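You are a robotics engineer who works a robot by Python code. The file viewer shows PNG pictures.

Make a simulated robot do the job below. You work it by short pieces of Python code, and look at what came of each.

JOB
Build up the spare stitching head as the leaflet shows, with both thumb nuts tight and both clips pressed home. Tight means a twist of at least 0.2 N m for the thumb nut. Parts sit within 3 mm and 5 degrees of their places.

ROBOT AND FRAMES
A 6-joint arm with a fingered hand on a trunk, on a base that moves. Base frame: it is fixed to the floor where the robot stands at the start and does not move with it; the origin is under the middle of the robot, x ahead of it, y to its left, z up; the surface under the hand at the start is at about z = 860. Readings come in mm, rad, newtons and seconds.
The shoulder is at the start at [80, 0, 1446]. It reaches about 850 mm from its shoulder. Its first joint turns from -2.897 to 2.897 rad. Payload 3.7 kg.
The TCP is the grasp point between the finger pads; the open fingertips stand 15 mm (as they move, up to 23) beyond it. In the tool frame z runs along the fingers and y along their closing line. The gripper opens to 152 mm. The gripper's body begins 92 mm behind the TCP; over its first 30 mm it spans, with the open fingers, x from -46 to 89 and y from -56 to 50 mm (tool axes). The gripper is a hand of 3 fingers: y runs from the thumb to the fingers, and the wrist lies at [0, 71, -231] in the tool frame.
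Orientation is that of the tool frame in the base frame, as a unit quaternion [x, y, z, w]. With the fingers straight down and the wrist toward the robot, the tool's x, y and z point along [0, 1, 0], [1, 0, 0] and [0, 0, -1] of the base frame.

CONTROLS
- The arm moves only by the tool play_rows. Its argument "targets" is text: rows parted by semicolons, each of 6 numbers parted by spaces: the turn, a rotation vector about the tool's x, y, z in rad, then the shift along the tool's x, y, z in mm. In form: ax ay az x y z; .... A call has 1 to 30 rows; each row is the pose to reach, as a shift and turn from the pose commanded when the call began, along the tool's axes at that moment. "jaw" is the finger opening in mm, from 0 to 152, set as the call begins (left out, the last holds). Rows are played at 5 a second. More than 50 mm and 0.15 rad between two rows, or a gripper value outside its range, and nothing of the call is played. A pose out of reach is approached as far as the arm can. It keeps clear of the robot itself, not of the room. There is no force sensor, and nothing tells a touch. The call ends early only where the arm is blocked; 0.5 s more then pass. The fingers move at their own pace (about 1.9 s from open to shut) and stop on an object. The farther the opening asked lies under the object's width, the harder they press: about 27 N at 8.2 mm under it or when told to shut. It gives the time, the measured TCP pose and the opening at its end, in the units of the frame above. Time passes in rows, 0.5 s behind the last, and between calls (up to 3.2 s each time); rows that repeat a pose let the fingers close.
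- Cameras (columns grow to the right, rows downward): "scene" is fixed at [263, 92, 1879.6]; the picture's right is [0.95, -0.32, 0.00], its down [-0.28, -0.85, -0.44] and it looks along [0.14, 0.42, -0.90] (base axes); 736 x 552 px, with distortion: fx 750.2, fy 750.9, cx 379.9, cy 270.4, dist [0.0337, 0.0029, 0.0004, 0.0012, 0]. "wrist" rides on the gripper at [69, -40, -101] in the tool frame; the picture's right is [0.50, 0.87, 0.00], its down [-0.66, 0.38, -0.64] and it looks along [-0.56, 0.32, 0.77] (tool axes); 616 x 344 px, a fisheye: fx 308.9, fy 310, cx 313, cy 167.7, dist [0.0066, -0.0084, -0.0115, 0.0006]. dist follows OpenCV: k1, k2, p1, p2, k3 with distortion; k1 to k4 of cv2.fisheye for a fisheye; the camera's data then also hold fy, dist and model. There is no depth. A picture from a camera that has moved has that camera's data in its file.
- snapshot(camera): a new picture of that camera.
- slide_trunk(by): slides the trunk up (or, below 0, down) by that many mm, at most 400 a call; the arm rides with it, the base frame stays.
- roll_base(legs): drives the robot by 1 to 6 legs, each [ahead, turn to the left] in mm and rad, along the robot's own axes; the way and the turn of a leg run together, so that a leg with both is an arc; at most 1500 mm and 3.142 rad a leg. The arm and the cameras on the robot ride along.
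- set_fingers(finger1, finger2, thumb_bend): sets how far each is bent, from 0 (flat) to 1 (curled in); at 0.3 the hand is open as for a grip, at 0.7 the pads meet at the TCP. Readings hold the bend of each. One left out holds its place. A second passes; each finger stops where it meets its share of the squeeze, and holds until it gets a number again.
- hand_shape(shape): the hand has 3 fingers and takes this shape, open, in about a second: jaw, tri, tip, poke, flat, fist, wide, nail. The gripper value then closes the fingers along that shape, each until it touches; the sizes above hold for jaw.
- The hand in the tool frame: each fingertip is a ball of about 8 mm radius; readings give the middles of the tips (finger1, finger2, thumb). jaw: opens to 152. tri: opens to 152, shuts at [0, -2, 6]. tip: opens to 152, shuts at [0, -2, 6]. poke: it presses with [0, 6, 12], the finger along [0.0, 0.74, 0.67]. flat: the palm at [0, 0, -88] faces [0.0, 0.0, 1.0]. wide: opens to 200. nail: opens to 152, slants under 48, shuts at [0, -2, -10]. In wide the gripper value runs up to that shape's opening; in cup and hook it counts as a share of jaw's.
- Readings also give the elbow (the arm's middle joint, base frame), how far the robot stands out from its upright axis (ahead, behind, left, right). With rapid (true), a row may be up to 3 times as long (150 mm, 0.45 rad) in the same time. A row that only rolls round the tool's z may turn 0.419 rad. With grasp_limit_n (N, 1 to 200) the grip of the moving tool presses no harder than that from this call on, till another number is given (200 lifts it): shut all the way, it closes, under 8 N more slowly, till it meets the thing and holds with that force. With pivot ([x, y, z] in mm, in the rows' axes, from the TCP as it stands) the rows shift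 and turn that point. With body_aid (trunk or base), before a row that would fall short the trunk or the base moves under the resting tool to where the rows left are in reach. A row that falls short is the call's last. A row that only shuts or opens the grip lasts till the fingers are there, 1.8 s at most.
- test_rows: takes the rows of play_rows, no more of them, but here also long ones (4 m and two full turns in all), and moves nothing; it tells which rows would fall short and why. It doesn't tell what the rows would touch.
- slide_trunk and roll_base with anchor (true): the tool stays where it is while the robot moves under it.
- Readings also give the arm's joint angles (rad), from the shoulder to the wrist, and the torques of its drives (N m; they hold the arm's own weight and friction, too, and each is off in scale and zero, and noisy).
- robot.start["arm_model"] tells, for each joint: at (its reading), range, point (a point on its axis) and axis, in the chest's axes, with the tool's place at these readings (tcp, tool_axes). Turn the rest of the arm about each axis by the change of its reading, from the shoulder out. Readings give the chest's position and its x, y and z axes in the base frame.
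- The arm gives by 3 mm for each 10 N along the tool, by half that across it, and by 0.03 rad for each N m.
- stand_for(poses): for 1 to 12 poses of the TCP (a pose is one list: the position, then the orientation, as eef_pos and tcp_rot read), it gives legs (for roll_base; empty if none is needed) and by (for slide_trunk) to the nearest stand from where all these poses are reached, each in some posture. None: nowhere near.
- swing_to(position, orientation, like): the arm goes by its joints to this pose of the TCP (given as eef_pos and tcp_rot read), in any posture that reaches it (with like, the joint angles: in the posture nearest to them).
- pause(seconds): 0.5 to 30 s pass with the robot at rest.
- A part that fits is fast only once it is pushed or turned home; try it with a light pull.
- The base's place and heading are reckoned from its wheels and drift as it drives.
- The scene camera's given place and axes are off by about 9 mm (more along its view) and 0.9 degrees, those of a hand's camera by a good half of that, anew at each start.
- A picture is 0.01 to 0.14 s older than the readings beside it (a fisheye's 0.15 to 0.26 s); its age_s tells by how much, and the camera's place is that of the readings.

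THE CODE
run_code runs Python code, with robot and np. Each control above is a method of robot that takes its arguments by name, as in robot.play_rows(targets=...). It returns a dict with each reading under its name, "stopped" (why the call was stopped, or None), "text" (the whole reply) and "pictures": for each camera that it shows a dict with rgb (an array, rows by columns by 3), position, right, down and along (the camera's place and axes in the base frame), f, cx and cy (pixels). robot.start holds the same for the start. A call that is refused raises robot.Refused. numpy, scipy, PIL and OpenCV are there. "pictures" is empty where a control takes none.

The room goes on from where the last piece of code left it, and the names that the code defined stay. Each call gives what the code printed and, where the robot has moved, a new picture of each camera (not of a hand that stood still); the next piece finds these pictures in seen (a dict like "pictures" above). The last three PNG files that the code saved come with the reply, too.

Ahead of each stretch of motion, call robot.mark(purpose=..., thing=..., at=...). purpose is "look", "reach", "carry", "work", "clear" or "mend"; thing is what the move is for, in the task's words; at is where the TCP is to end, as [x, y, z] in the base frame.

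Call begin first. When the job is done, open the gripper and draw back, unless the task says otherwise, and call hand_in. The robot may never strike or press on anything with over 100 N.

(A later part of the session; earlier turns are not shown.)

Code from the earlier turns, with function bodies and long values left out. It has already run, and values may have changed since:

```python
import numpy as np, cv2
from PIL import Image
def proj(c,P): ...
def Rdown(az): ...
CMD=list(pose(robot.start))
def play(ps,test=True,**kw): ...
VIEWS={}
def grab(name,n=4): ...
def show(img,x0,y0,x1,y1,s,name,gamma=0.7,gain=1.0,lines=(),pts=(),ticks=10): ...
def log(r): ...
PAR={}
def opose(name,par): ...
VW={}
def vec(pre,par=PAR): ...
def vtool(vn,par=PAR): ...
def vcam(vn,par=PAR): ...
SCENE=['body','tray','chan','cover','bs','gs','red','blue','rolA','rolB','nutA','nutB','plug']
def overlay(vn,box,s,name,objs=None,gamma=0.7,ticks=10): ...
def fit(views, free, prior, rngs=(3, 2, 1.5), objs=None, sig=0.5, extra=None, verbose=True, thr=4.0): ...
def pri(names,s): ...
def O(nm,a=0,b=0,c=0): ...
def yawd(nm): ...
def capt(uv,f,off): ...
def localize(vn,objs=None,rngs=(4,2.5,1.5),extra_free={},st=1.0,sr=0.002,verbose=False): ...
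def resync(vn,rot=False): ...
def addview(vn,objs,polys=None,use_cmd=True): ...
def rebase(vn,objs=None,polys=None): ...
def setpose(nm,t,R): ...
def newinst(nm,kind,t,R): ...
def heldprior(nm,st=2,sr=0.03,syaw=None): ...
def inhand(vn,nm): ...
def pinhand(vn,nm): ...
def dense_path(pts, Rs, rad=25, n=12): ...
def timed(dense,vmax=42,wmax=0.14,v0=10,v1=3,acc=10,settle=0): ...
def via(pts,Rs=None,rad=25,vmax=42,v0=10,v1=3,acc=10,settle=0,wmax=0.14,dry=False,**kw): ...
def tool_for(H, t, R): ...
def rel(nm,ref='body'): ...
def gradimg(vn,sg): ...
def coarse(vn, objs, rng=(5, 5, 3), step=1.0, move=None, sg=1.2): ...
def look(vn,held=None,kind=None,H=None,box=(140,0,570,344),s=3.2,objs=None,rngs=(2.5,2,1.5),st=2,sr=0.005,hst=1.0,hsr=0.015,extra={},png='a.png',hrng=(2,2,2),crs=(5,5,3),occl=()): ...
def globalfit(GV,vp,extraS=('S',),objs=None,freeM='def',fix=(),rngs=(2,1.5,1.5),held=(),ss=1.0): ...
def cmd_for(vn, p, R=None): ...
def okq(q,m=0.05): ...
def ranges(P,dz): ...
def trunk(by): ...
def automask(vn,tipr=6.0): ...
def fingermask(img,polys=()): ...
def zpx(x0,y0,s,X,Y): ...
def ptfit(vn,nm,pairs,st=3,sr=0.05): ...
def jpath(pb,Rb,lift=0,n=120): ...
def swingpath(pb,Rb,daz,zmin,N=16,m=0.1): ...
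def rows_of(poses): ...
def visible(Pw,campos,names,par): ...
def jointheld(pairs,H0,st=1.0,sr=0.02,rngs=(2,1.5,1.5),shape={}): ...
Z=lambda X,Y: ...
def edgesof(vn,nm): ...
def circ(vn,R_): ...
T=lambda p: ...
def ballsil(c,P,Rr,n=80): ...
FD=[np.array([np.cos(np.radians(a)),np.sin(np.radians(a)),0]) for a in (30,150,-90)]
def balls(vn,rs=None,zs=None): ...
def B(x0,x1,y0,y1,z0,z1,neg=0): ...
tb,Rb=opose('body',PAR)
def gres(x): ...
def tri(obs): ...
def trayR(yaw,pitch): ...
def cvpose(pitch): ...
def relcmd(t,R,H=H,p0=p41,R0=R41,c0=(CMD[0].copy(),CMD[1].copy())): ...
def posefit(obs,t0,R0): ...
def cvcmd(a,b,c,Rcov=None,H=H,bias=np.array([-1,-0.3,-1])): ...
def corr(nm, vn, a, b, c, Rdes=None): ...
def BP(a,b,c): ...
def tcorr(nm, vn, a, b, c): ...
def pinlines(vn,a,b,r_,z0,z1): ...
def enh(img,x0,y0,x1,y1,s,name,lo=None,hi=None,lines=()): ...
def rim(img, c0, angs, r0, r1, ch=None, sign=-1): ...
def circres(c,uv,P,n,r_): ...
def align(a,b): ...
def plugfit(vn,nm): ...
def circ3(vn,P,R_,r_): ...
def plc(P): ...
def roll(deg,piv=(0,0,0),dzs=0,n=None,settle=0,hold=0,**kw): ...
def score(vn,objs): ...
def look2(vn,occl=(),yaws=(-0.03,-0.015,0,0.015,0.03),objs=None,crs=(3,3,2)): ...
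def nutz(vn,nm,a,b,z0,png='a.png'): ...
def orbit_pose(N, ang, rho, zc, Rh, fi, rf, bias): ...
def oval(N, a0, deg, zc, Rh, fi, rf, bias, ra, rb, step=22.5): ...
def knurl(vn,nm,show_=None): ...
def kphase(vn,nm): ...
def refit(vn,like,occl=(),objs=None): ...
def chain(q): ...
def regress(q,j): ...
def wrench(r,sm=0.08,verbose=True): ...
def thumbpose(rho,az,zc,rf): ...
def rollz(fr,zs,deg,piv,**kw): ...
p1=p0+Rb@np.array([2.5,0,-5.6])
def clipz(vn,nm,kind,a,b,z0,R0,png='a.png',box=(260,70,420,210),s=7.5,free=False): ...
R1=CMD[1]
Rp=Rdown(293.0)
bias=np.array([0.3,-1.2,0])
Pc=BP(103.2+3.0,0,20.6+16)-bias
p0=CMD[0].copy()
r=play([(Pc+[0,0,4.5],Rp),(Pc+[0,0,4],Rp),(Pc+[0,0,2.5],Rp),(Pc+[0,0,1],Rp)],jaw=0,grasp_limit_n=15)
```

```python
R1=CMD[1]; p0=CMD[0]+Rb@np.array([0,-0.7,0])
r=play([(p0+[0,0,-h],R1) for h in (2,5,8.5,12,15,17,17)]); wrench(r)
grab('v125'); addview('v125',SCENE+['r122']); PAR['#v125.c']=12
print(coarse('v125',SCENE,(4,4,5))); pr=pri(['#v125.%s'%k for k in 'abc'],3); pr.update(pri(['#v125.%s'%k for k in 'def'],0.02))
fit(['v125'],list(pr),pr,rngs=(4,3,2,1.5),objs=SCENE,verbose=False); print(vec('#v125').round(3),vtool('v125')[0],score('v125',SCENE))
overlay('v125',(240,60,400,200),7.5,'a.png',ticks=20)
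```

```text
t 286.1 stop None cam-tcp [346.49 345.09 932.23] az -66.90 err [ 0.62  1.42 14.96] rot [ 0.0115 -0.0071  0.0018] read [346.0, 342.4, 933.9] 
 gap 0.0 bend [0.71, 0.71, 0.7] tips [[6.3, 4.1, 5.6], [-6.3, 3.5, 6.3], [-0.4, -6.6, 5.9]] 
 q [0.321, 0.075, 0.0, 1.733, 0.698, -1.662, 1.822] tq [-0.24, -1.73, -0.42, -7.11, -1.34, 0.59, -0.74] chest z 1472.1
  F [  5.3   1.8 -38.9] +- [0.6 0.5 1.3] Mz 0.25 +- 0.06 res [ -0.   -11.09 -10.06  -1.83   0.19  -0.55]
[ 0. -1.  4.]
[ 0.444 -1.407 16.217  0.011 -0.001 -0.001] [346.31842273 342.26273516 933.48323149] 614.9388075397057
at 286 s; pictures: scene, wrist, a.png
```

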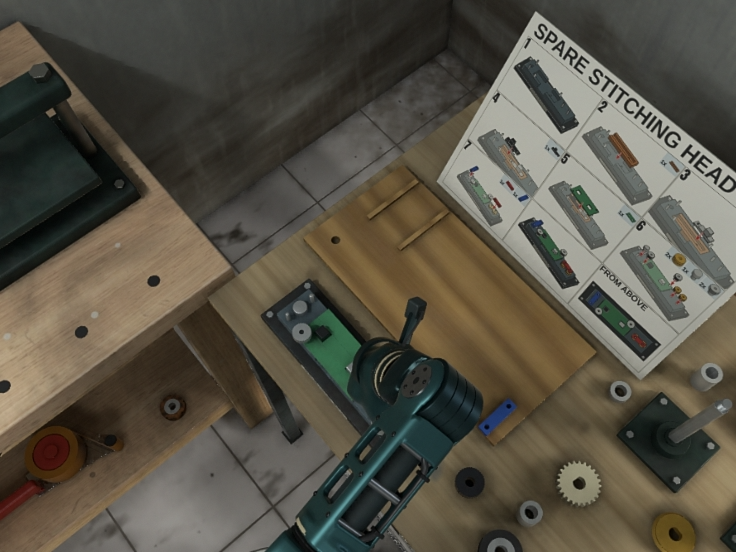

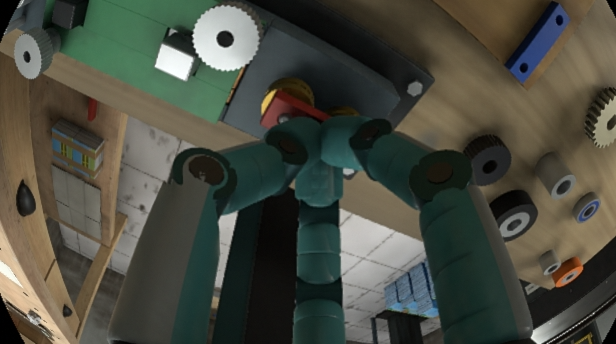

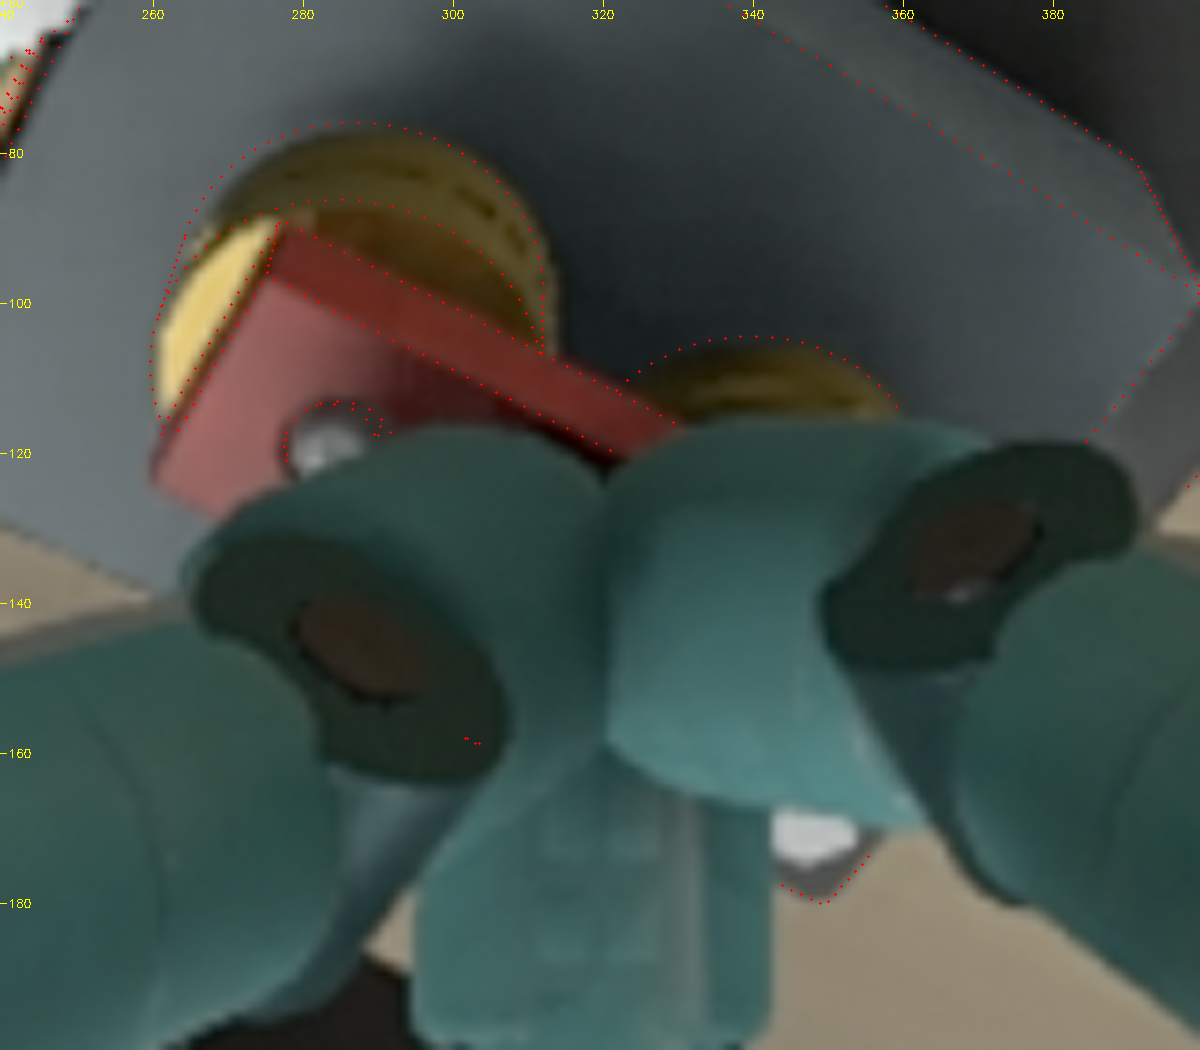

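```python
print({k:round(float(v),2) for k,v in PAR.items() if k.startswith(('body.','plug.'))})
for n in ('rolS1','rolS2','plS','cvS'): rel(n)
```

```text
{'body.aL': -105.19, 'body.aR': 136.22, 'body.hw': 29.01, 'body.h': 22.27, 'body.pl': 63.0, 'body.pw': 18.36, 'body.pd': 14.09, 'body.nh': 18.79, 'body.ha': -87.3, 'body.hr': 6.29, 'body.lb': 20.92, 'body.pr': 2.7, 'body.lh': 19.6, 'body.sa': 51.19, 'body.sb': 23.77, 'body.sr': 2.8, 'body.sh': 16.3, 'body.r1': 87.65, 'body.r2': 118.01, 'body.rh': 20.3, 'body.ga': 30.53, 'body.gr': 2.5, 'body.gh': -9.71, 'body.bL': -127.97, 'body.bR': 157.76, 'body.bw': 44.66, 'body.bh': 15.06, 'plug.r': 9.42, 'plug.h': 13.95, 'plug.s': 2.0, 'plug.sr': 5.11}
rolS1 in body [87.83 -0.09  0.18] deg [0. 0. 0.]
rolS2 in body [118.33  -0.29  -0.34] deg [0. 0. 0.]
plS in body [-87.2   0.   -2. ] deg [0. 0. 0.]
cvS in body [0.21 0.22 0.26] deg [-0.25  0.08 -0.32]
at 286 s; pictures: none, as the robot has not moved
```

```python
tiles=[]
for vn in ['v91','v92','v96','v99','v102','v104','v106','v109','v111']:
    c=vcam(vn); row=[]
    for a,b,z in [(88,-0.1,20.3),(118.2,-0.1,20.3),(-87.3,21,19.6),(-87.3,-21,19.6)]:
        uv=proj(c,BP(a,b,z)[None])[0]; x,y=int(round(uv[0])),int(round(uv[1]))
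        if 16<=x<600 and 16<=y<328:
            t=show(VW[vn]['img'],x-16,y-16,x+16,y+16,5,None,gamma=0.8,pts=[(uv[None],(255,0,0)),(proj(c,BP(a,b,z+2)[None]),(0,255,0))],ticks=0)
        else: t=np.zeros((160,160,3),np.uint8)
        cv2.putText(t,vn,(2,12),0,0.4,(255,255,0),1); row.append(t)
    tiles.append(np.vstack(row))
Image.fromarray(np.hstack(tiles)).save('a.png')
```

```text
at 286 s; pictures: a.png
```

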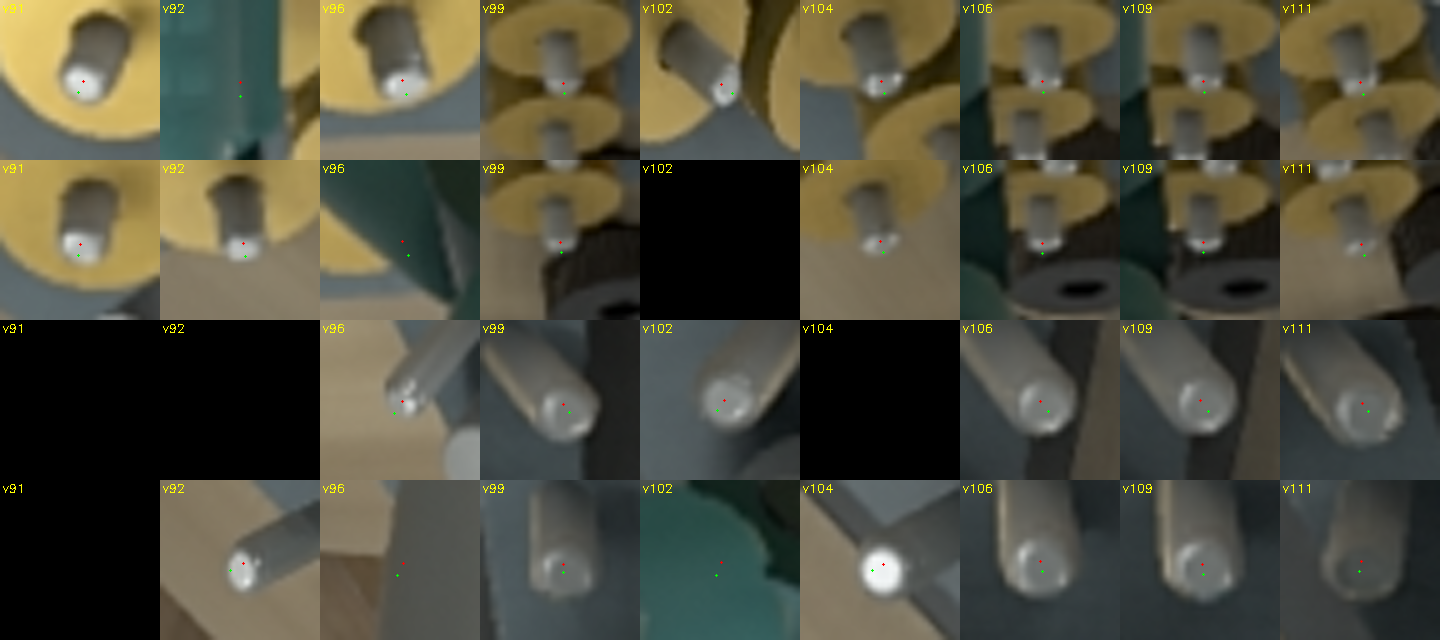

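```python
tiles=[]
for vn in ['v117','v118','v119','v120','v121','v122','v123','v125']:
    c=vcam(vn); row=[]
    for a,b,z in [(88,-0.1,20.85),(118.2,-0.1,20.85)]:
        uv=proj(c,BP(a,b,z)[None])[0]; x,y=int(round(uv[0])),int(round(uv[1])); im=VW[vn]['img']
        t=show(im,x-11,y-11,x+11,y+11,8,None,gamma=0.8,ticks=0); cv2.putText(t,vn,(2,12),0,0.4,(255,255,0),1); row.append(t)
        sub=cv2.resize(im[y-11:y+11,x-11:x+11],None,fx=8,fy=8,interpolation=cv2.INTER_CUBIC)
        gch=sub[...,1]; red=sub[...,0]-sub[...,1]
        m=(gch>0.5*(gch[60:116,60:116].max()+np.median(gch)))&(red<20)
        n_,lab,st_,cen=cv2.connectedComponentsWithStats(m.astype(np.uint8)); k=[i for i in range(1,n_) if np.linalg.norm(cen[i]-88)<40]
        tip=cen[max(k,key=lambda i:st_[i,4])] if k else np.array([np.nan]*2)
        lev=np.median(np.r_[sub[:,:8,0].ravel(),sub[:,-8:,0].ravel(),sub[:8,:,0].ravel(),sub[-8:,:,0].ravel()])
        hm=((sub[...,0]<0.72*lev)|(red<0.5*np.median(red))).astype(np.uint8); n2,lab2,st2,cen2=cv2.connectedComponentsWithStats(hm); k=lab2[88,88]
        print(vn,a,'tip-hole px',((tip-cen2[k])/8).round(2),'area',st2[k,4]//64)
    tiles.append(np.vstack(row))
Image.fromarray(np.hstack(tiles)).save('a.png')
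c=vcam('v119'); print(proj(c,np.array([BP(88,0,21),BP(88,0,22),BP(118,0,21),BP(118,0,22)])).round(2))
```

```text
v117 88 tip-hole px [ 0.37 -3.9 ] area 144
v117 118.2 tip-hole px [nan nan] area 264
v118 88 tip-hole px [0.82 0.57] area 179
v118 118.2 tip-hole px [0.97 0.1 ] area 136
v119 88 tip-hole px [-0.37  0.76] area 177
v119 118.2 tip-hole px [-0.1   0.21] area 136
v120 88 tip-hole px [-0.39  0.78] area 178
v120 118.2 tip-hole px [-0.09  0.4 ] area 140
v121 88 tip-hole px [8.35 1.55] area 309
v121 118.2 tip-hole px [0.27 0.04] area 117
v122 88 tip-hole px [-0.41  0.77] area 187
v122 118.2 tip-hole px [-0.28  0.51] area 147
v123 88 tip-hole px [-1.32 -3.35] area 178
v123 118.2 tip-hole px [nan nan] area 326
v125 88 tip-hole px [-4.06 -4.52] area 236
v125 118.2 tip-hole px [nan nan] area 484
[[318.48 150.11]
 [318.5  151.51]
 [373.52 176.05]
 [373.82 177.48]]
at 286 s; pictures: a.png
```

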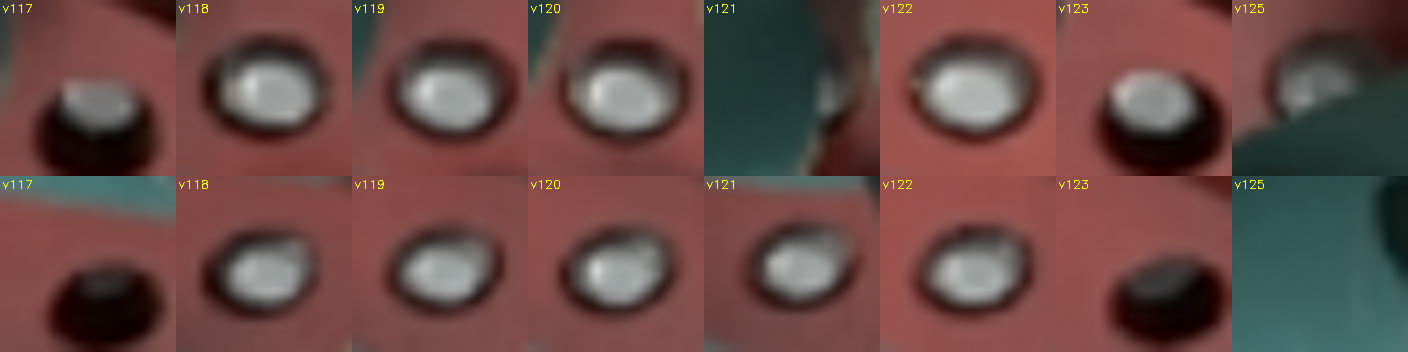

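```python
import copy
for vn in ['v119','v120','v122','v124','v125']:
    sv={k:PAR[k] for k in PAR if k.startswith('#'+vn+'.')}
    newinst('rr','red',BP(103.1,-0.15,12.8),Rb); VW[vn]['objs']=SCENE+['rr']
    pr=pri(['#%s.%s'%(vn,k) for k in 'ab'],2)
    fit([vn],list(pr),pr,rngs=(3,2,1.5),objs=['rolS1'],verbose=False,thr=2.5); d=np.array([PAR['#%s.%s'%(vn,k)]-sv['#%s.%s'%(vn,k)] for k in 'ab'])
    pr=pri(['@rr.z'],2); fit([vn],list(pr),pr,rngs=(2.5,2,1.5),objs=['rr'],verbose=False,thr=2.5)
    print(vn,'local shift',d.round(2),'clip z %.2f'%(O('rr')[2]-tb[2]))
    c=vcam(vn); uv=proj(c,BP(88,0,15)[None])[0]; x,y=int(uv[0]),int(uv[1])
    globals()['im_'+vn]=overlay(vn,(x-36,y-42,x+44,y+30),6,None,ticks=0)
    PAR.update(sv)
Image.fromarray(np.vstack([np.hstack([im_v119,im_v120,im_v122]),np.hstack([im_v124,im_v125,im_v125*0])])).save('a.png')
```

```text
v119 local shift [0.06 0.23] clip z 12.55
v120 local shift [0.01 0.2 ] clip z 12.68
v122 local shift [0.1  0.03] clip z 12.52
v124 local shift [-0.28  0.75] clip z 11.26
v125 local shift [-0.24  0.76] clip z 12.21
at 286 s; pictures: a.png
```

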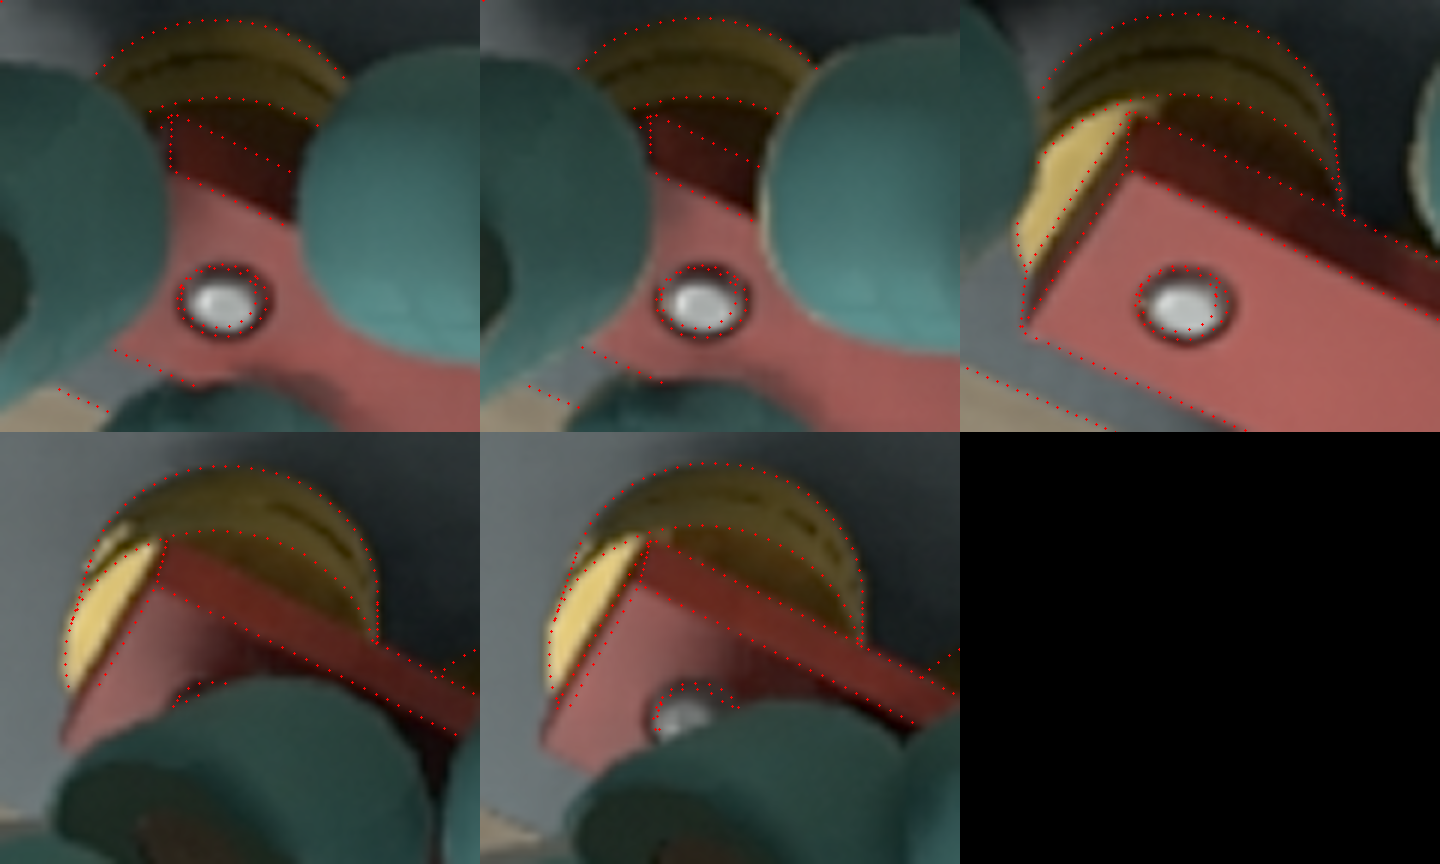

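```python
R1=CMD[1]; p0=CMD[0].copy(); Pt=VIEWS['v122']['cmd'][0].copy(); Rt_=VIEWS['v122']['cmd'][1]
robot.mark(purpose='work',thing='red clip (try it with a light pull)',at=[float(x) for x in Pt])
r=play([(p0+[0,0,h],R1) for h in (6,14,21)])
p0=CMD[0].copy()
r=play([(p0+(Pt-p0)*[f,f,0]+[0,0,h],Rt_) for f,h in ((0.3,1),(0.75,1),(1,-1.5),(1,-8),(1,-14),(1,Pt[2]-p0[2]))],jaw=31,grasp_limit_n=8); wrench(r)
def tipoff(vn,pins,png=None):
    c=vcam(vn); out=[]
    for a,b in pins:
        uv=proj(c,BP(a,b,20.85)[None])[0]; x,y=int(round(uv[0])),int(round(uv[1])); im=VW[vn]['img']
        sub=cv2.resize(im[y-11:y+11,x-11:x+11],None,fx=8,fy=8,interpolation=cv2.INTER_CUBIC); ch=0 if a>0 else 2
        gch=sub[...,1] if a>0 else sub[...,0]; red=sub[...,ch]-gch
        m=(gch>0.5*(gch[60:116,60:116].max()+np.median(gch)))&(red<20)
        n_,lab,st_,cen=cv2.connectedComponentsWithStats(m.astype(np.uint8)); k=[i for i in range(1,n_) if np.linalg.norm(cen[i]-88)<40]
        tip=cen[max(k,key=lambda i:st_[i,4])] if k else np.array([np.nan]*2)
        lev=np.median(np.r_[sub[:,:8,ch].ravel(),sub[:,-8:,ch].ravel(),sub[:8,:,ch].ravel(),sub[-8:,:,ch].ravel()])
        hm=((sub[...,ch]<0.72*lev)|(red<0.5*np.median(red))).astype(np.uint8); n2,lab2,st2,cen2=cv2.connectedComponentsWithStats(hm); k=lab2[88,88]
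        print(vn,(a,b),'tip-hole px',((tip-cen2[k])/8).round(2),'area',st2[k,4]//64,'px per mm up',(proj(c,BP(a,b,21.85)[None])[0]-uv).round(2))
RP=[(88,-0.1),(118.2,-0.1)]
grab('v126'); clipz('v126','r126','red',103.2,-0.05,12.6,Rb); tipoff('v126',RP); tipoff('v122',RP)
```

```text
t 287.2 stop None cam-tcp [347.03 343.06 938.98] az -67.03 err [ 1.15 -0.61  0.71] rot [-0.0027 -0.002  -0.0004] read [347.2, 342.6, 937.4] 
 gap 0.0 bend [0.71, 0.7, 0.7] tips [[5.8, 3.1, 6.6], [-5.7, 2.5, 7.3], [-0.4, -6.6, 5.9]] 
 q [0.321, 0.07, 0.0, 1.768, 0.695, -1.689, 1.845] tq [-0.39, 8.62, -0.34, 2.49, 0.42, 0.48, -0.22] chest z 1471.6
t 288.6 stop None cam-tcp [341.14 358.25 922.37] az -67.44 err [ 0.19 -0.03  0.53] rot [-0.0033 -0.0008  0.0008] read [342.0, 358.4, 923.2] 
 gap 30.1 bend [0.62, 0.62, 0.62] tips [[20.8, 12.0, 6.4], [-19.7, 11.8, 6.4], [-0.4, -24.2, 6.7]] 
 q [0.271, 0.077, 0.0, 1.696, 0.681, -1.604, 1.848] tq [-0.69, 9.79, -0.42, 2.78, 0.44, 0.46, -0.21] chest z 1471.7
  F [ 0.5  0.2 -1.1] +- [0.6 0.5 1.3] Mz -0.00 +- 0.06 res [-0.45  0.31 -0.26 -0.04  0.06 -0.02]
v126 tcp [341.06 357.18 922.75] az -67.56 seen-cmd [ 0.109  -1.1041  0.9071 -0.0018  0.0047 -0.0012] score 697
r126 in body [103.23  -0.02  13.02] deg [-0.48  0.03 -0.18]
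  in hand [-0.17 12.57 13.06]
v126 (88, -0.1) tip-hole px [-0.36  0.76] area 186 px per mm up [-0.01  1.44]
v126 (118.2, -0.1) tip-hole px [-0.48  0.44] area 143 px per mm up [0.29 1.47]
v122 (88, -0.1) tip-hole px [-0.41  0.77] area 187 px per mm up [-0.02  1.46]
v122 (118.2, -0.1) tip-hole px [-0.28  0.51] area 147 px per mm up [0.29 1.49]
at 289 s; pictures: scene, wrist, a.png
```

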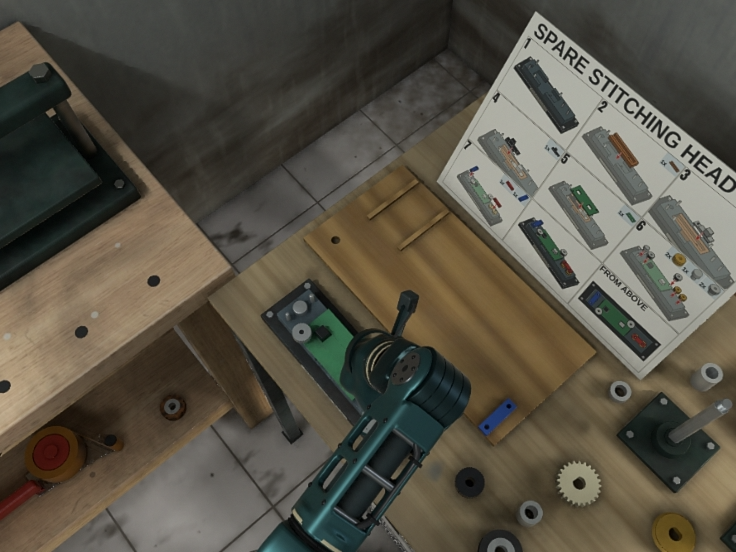

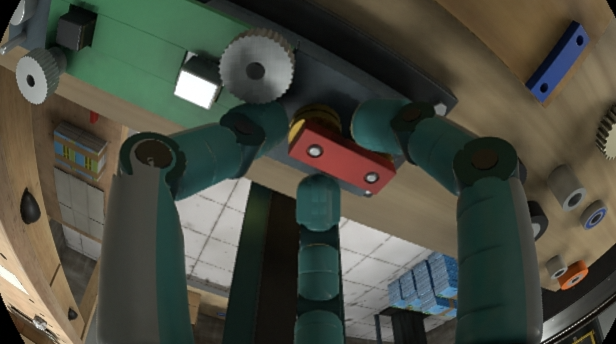

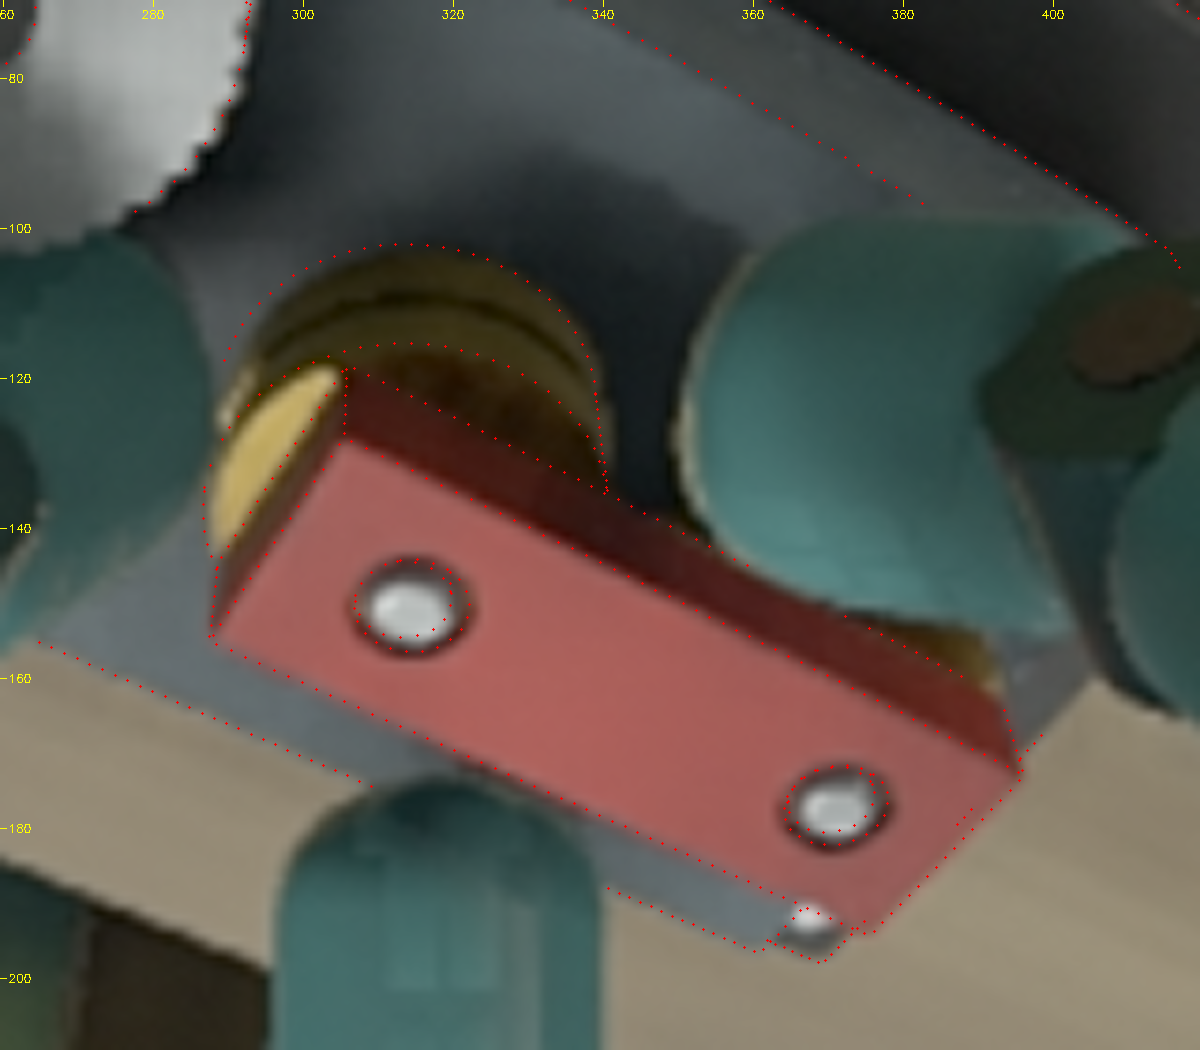

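```python
r=robot.set_fingers(finger1=0.7,finger2=0.7); log(r); wrench(r)
grab('v127'); clipz('v127','r127','red',103.2,-0.05,13.0,Rb); tipoff('v127',RP)
```

```text
t 289.9 stop None cam-tcp [341.98 358.28 922.77] az -67.51 err [1.03 0.   0.93] rot [-0.0026 -0.0019 -0.0004] read [342.1, 358.2, 923.7] 
 gap 21.1 bend [0.64, 0.64, 0.62] tips [[14.5, 8.9, 8.1], [-14.8, 9.3, 8.9], [-0.4, -24.2, 6.7]] 
 q [0.271, 0.077, 0.0, 1.698, 0.681, -1.604, 1.85] tq [-0.49, 9.59, -0.43, 2.9, 0.5, 0.38, -0.17] chest z 1471.8
  F [-0.   0.3 -0.3] +- [0.6 0.5 1.3] Mz -0.01 +- 0.06 res [-0.25  0.11 -0.13  0.02 -0.03  0.02]
v127 tcp [341.08 357.49 921.88] az -67.59 seen-cmd [ 0.1319 -0.7915  0.0387 -0.0015  0.0047 -0.0017] score 708
r127 in body [103.26  -0.01  13.09] deg [-0.87 -0.02 -0.11]
  in hand [-0.3  12.88 12.12]
v127 (88, -0.1) tip-hole px [-0.43  0.8 ] area 188 px per mm up [-0.    1.46]
v127 (118.2, -0.1) tip-hole px [-0.37  0.33] area 145 px per mm up [0.29 1.48]
at 290 s; pictures: scene, wrist, a.png
```

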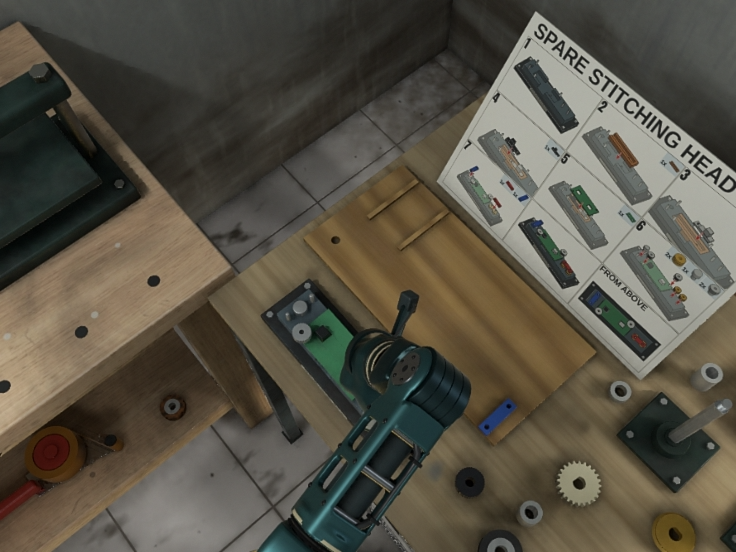

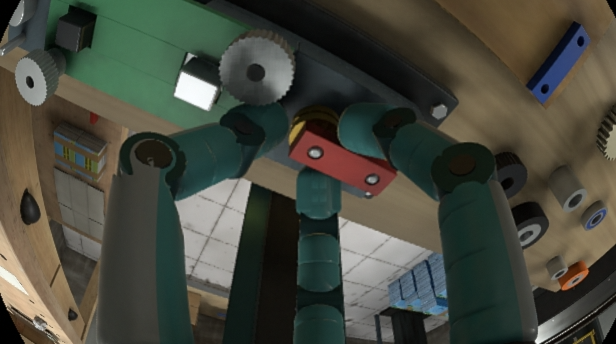

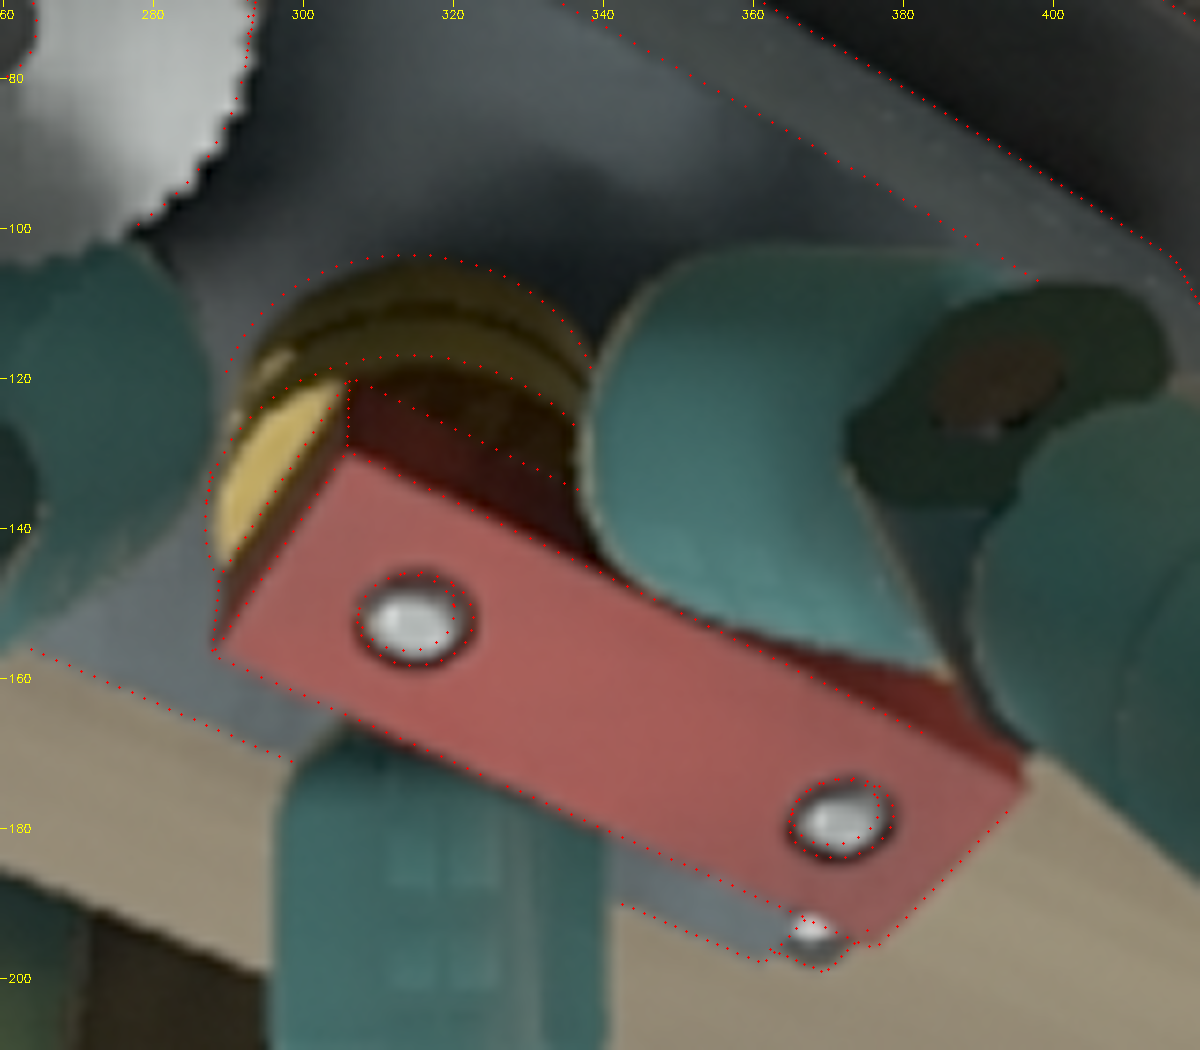

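```python
p0=CMD[0].copy(); r=play([(p0+[0,0,0.7],CMD[1]),(p0+[0,0,1.3],CMD[1]),(p0+[0,0,1.3],CMD[1])]); wrench(r)
grab('v128'); clipz('v128','r128','red',103.2,-0.05,13.2,Rb); tipoff('v128',RP)
```

```text
t 290.5 stop None cam-tcp [342.47 359.69 922.55] az -67.35 err [ 1.52  1.41 -0.59] rot [-0.0031 -0.001   0.0024] read [341.2, 357.8, 923.7] 
 gap 20.7 bend [0.64, 0.64, 0.62] tips [[14.1, 8.2, 9.1], [-14.8, 9.3, 8.9], [-0.4, -24.2, 6.7]] 
 q [0.271, 0.077, 0.0, 1.702, 0.681, -1.607, 1.85] tq [-0.26, 8.42, -0.35, 2.58, 0.52, 0.38, -0.19] chest z 1471.7
  F [ 0.1  0.6 -1.8] +- [0.6 0.5 1.3] Mz 0.01 +- 0.06 res [-0.02 -1.05 -0.44  0.04 -0.03  0.  ]
v128 tcp [341.41 357.36 922.82] az -67.57 seen-cmd [ 0.4586 -0.9213 -0.3177 -0.0015  0.0034 -0.0014] score 701
r128 in body [103.23  -0.03  13.08] deg [-0.79 -0.13  0.03]
  in hand [-0.58 12.6  13.08]
v128 (88, -0.1) tip-hole px [-0.32  0.83] area 185 px per mm up [-0.01  1.44]
v128 (118.2, -0.1) tip-hole px [-0.1   0.34] area 143 px per mm up [0.29 1.47]
at 291 s; pictures: scene, wrist, a.png
```

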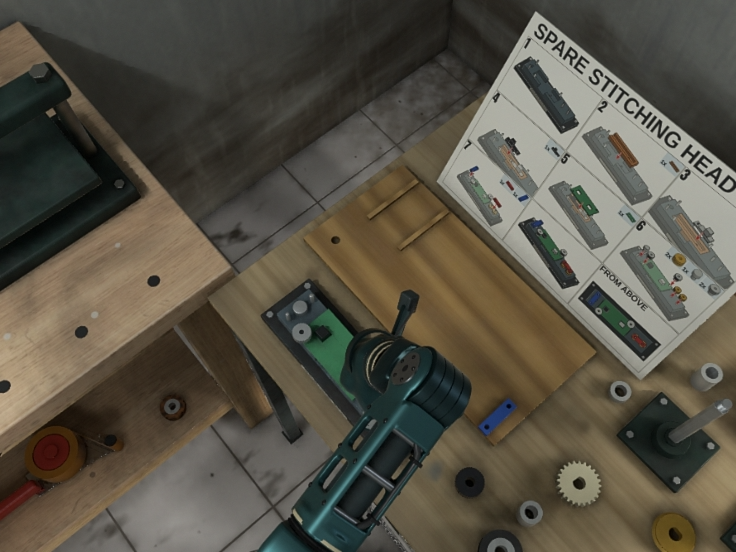

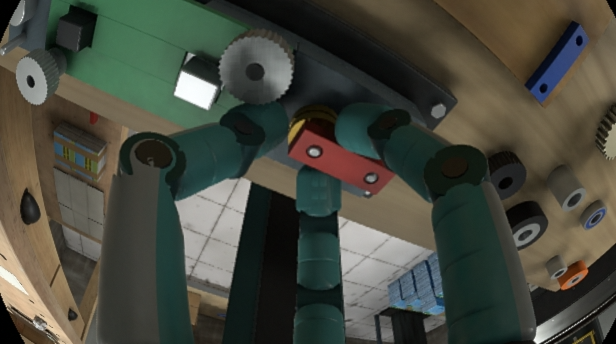

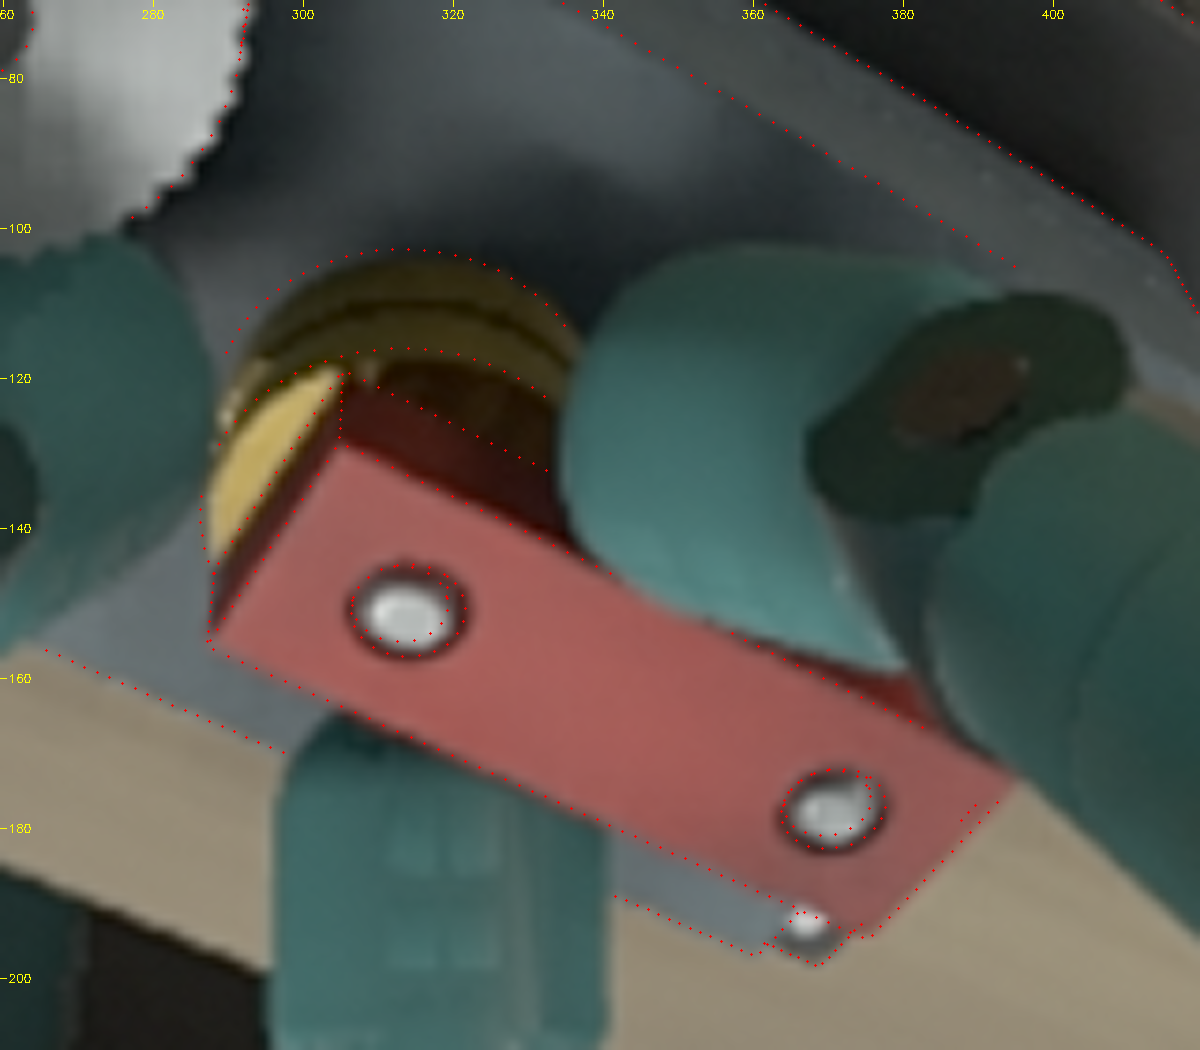

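```python
p0=CMD[0].copy(); r=play([(p0+[0,0,1],CMD[1]),(p0+[0,0,2],CMD[1]),(p0+[0,0,2],CMD[1])]); wrench(r)
grab('v129'); clipz('v129','r129','red',103.2,-0.05,13.2,Rb); tipoff('v129',RP)
```

```text
t 291.3 stop None cam-tcp [342.14 358.45 924.16] az -67.45 err [ 1.19  0.17 -0.98] rot [-0.0023  0.0002  0.0007] read [341.8, 357.1, 924.3] 
 gap 20.7 bend [0.64, 0.64, 0.62] tips [[14.1, 8.2, 9.1], [-15.3, 8.9, 10.1], [-0.4, -24.2, 6.7]] 
 q [0.272, 0.077, 0.0, 1.705, 0.681, -1.611, 1.854] tq [-0.29, 10.3, -0.39, 3.28, 0.59, 0.26, -0.08] chest z 1471.7
  F [-0.9  0.1  2.2] +- [0.6 0.5 1.3] Mz -0.03 +- 0.06 res [-0.05  0.82  0.25  0.11 -0.15  0.11]
v129 tcp [341.46 357.28 923.58] az -67.58 seen-cmd [ 0.5148 -0.9979 -1.5544 -0.0016  0.0046 -0.0016] score 704
r129 in body [103.23  -0.03  13.08] deg [-0.49 -0.08 -0.11]
  in hand [-0.58 12.52 13.84]
v129 (88, -0.1) tip-hole px [-0.29  0.77] area 182 px per mm up [-0.01  1.43]
v129 (118.2, -0.1) tip-hole px [-0.27  0.36] area 144 px per mm up [0.28 1.46]
at 291 s; pictures: scene, wrist, a.png
```

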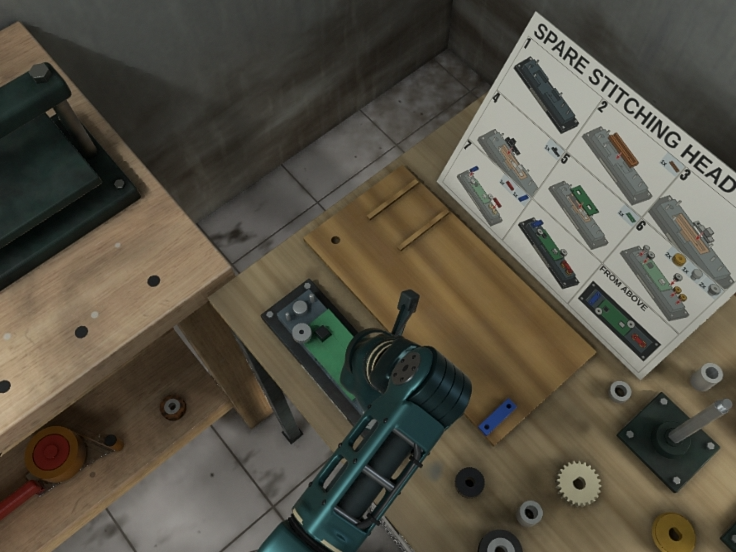

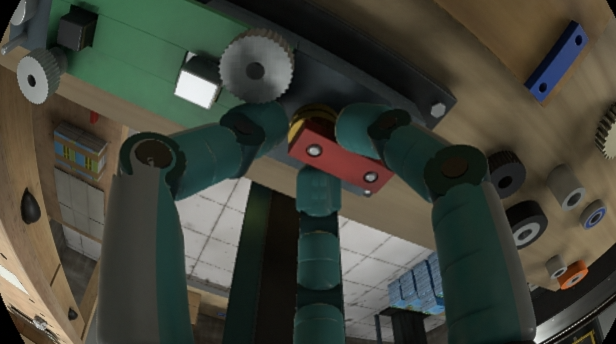

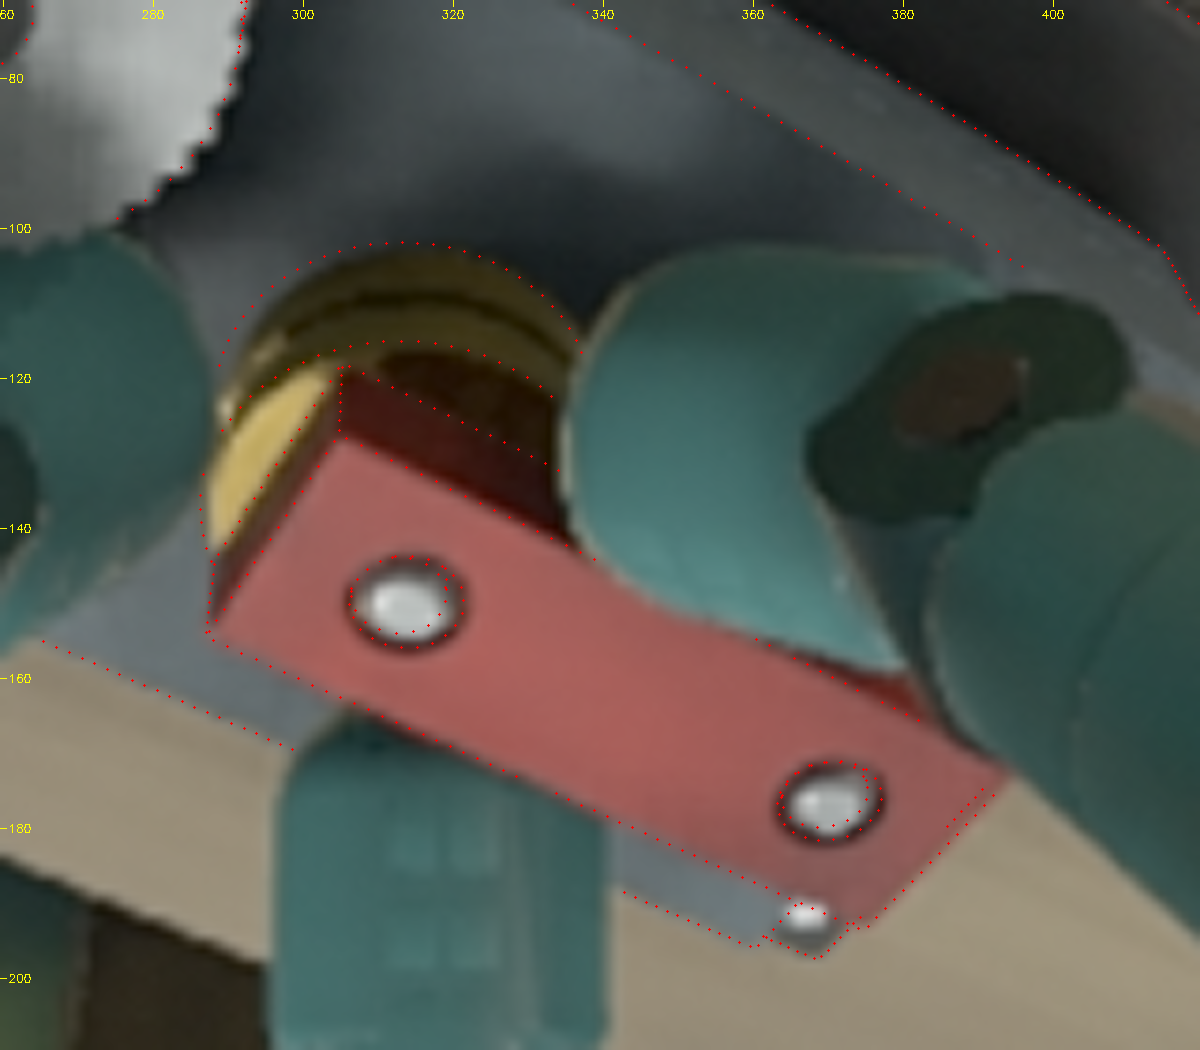

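```python
newinst('redS','red',BP(103.2,-0.05,12.9),Rb); SCENE.append('redS')
tB,RB=opose('blue',PAR); azb=(yawd('blue')-60)%360; Rg=Rdown(azb); bias=np.array([1.0,-1.5,-0.3])
Hb=-FD[0]*19.0+[0,0.3,16.2]
Pb=tB-Rg@Hb-bias; print(Pb,azb,ranges(Pb,0),ranges(Pb+[0,0,50],0))
p0=CMD[0].copy(); R0=CMD[1]
ps0=[(p0+[0,0,-1.6],R0),(p0+[0,0,-1.6],R0)]
ps=via([p0+[0,0,30],Pb+[0,0,60],Pb+[0,0,9]],[R0,azb-8,azb],rad=20,vmax=42,v0=7,v1=4,acc=11,settle=1,dry=True); print(len(ps),[p.round(0).tolist() for p,R in ps])
print(robot.test_rows(targets=rows_of(ps0+ps))['text'])
```

```text
[500.22826541 308.78139259 884.99563132] 324.25078774094317 [(81, 198), (214, 331)] [(82, 197), (215, 330)]
12 [[341.0, 358.0, 931.0], [343.0, 358.0, 946.0], [363.0, 351.0, 954.0], [396.0, 341.0, 952.0], [430.0, 331.0, 949.0], [464.0, 320.0, 947.0], [492.0, 311.0, 943.0], [500.0, 309.0, 924.0], [500.0, 309.0, 907.0], [500.0, 309.0, 897.0], [500.0, 309.0, 894.0], [500.0, 309.0, 894.0]]
every row is in reach
fingertips at the last pose, as now bent (base frame): [[516.0, 315.0, 886.0], [500.0, 291.0, 885.0], [482.0, 323.0, 889.0]]
at 291 s; pictures: scene, wrist
```

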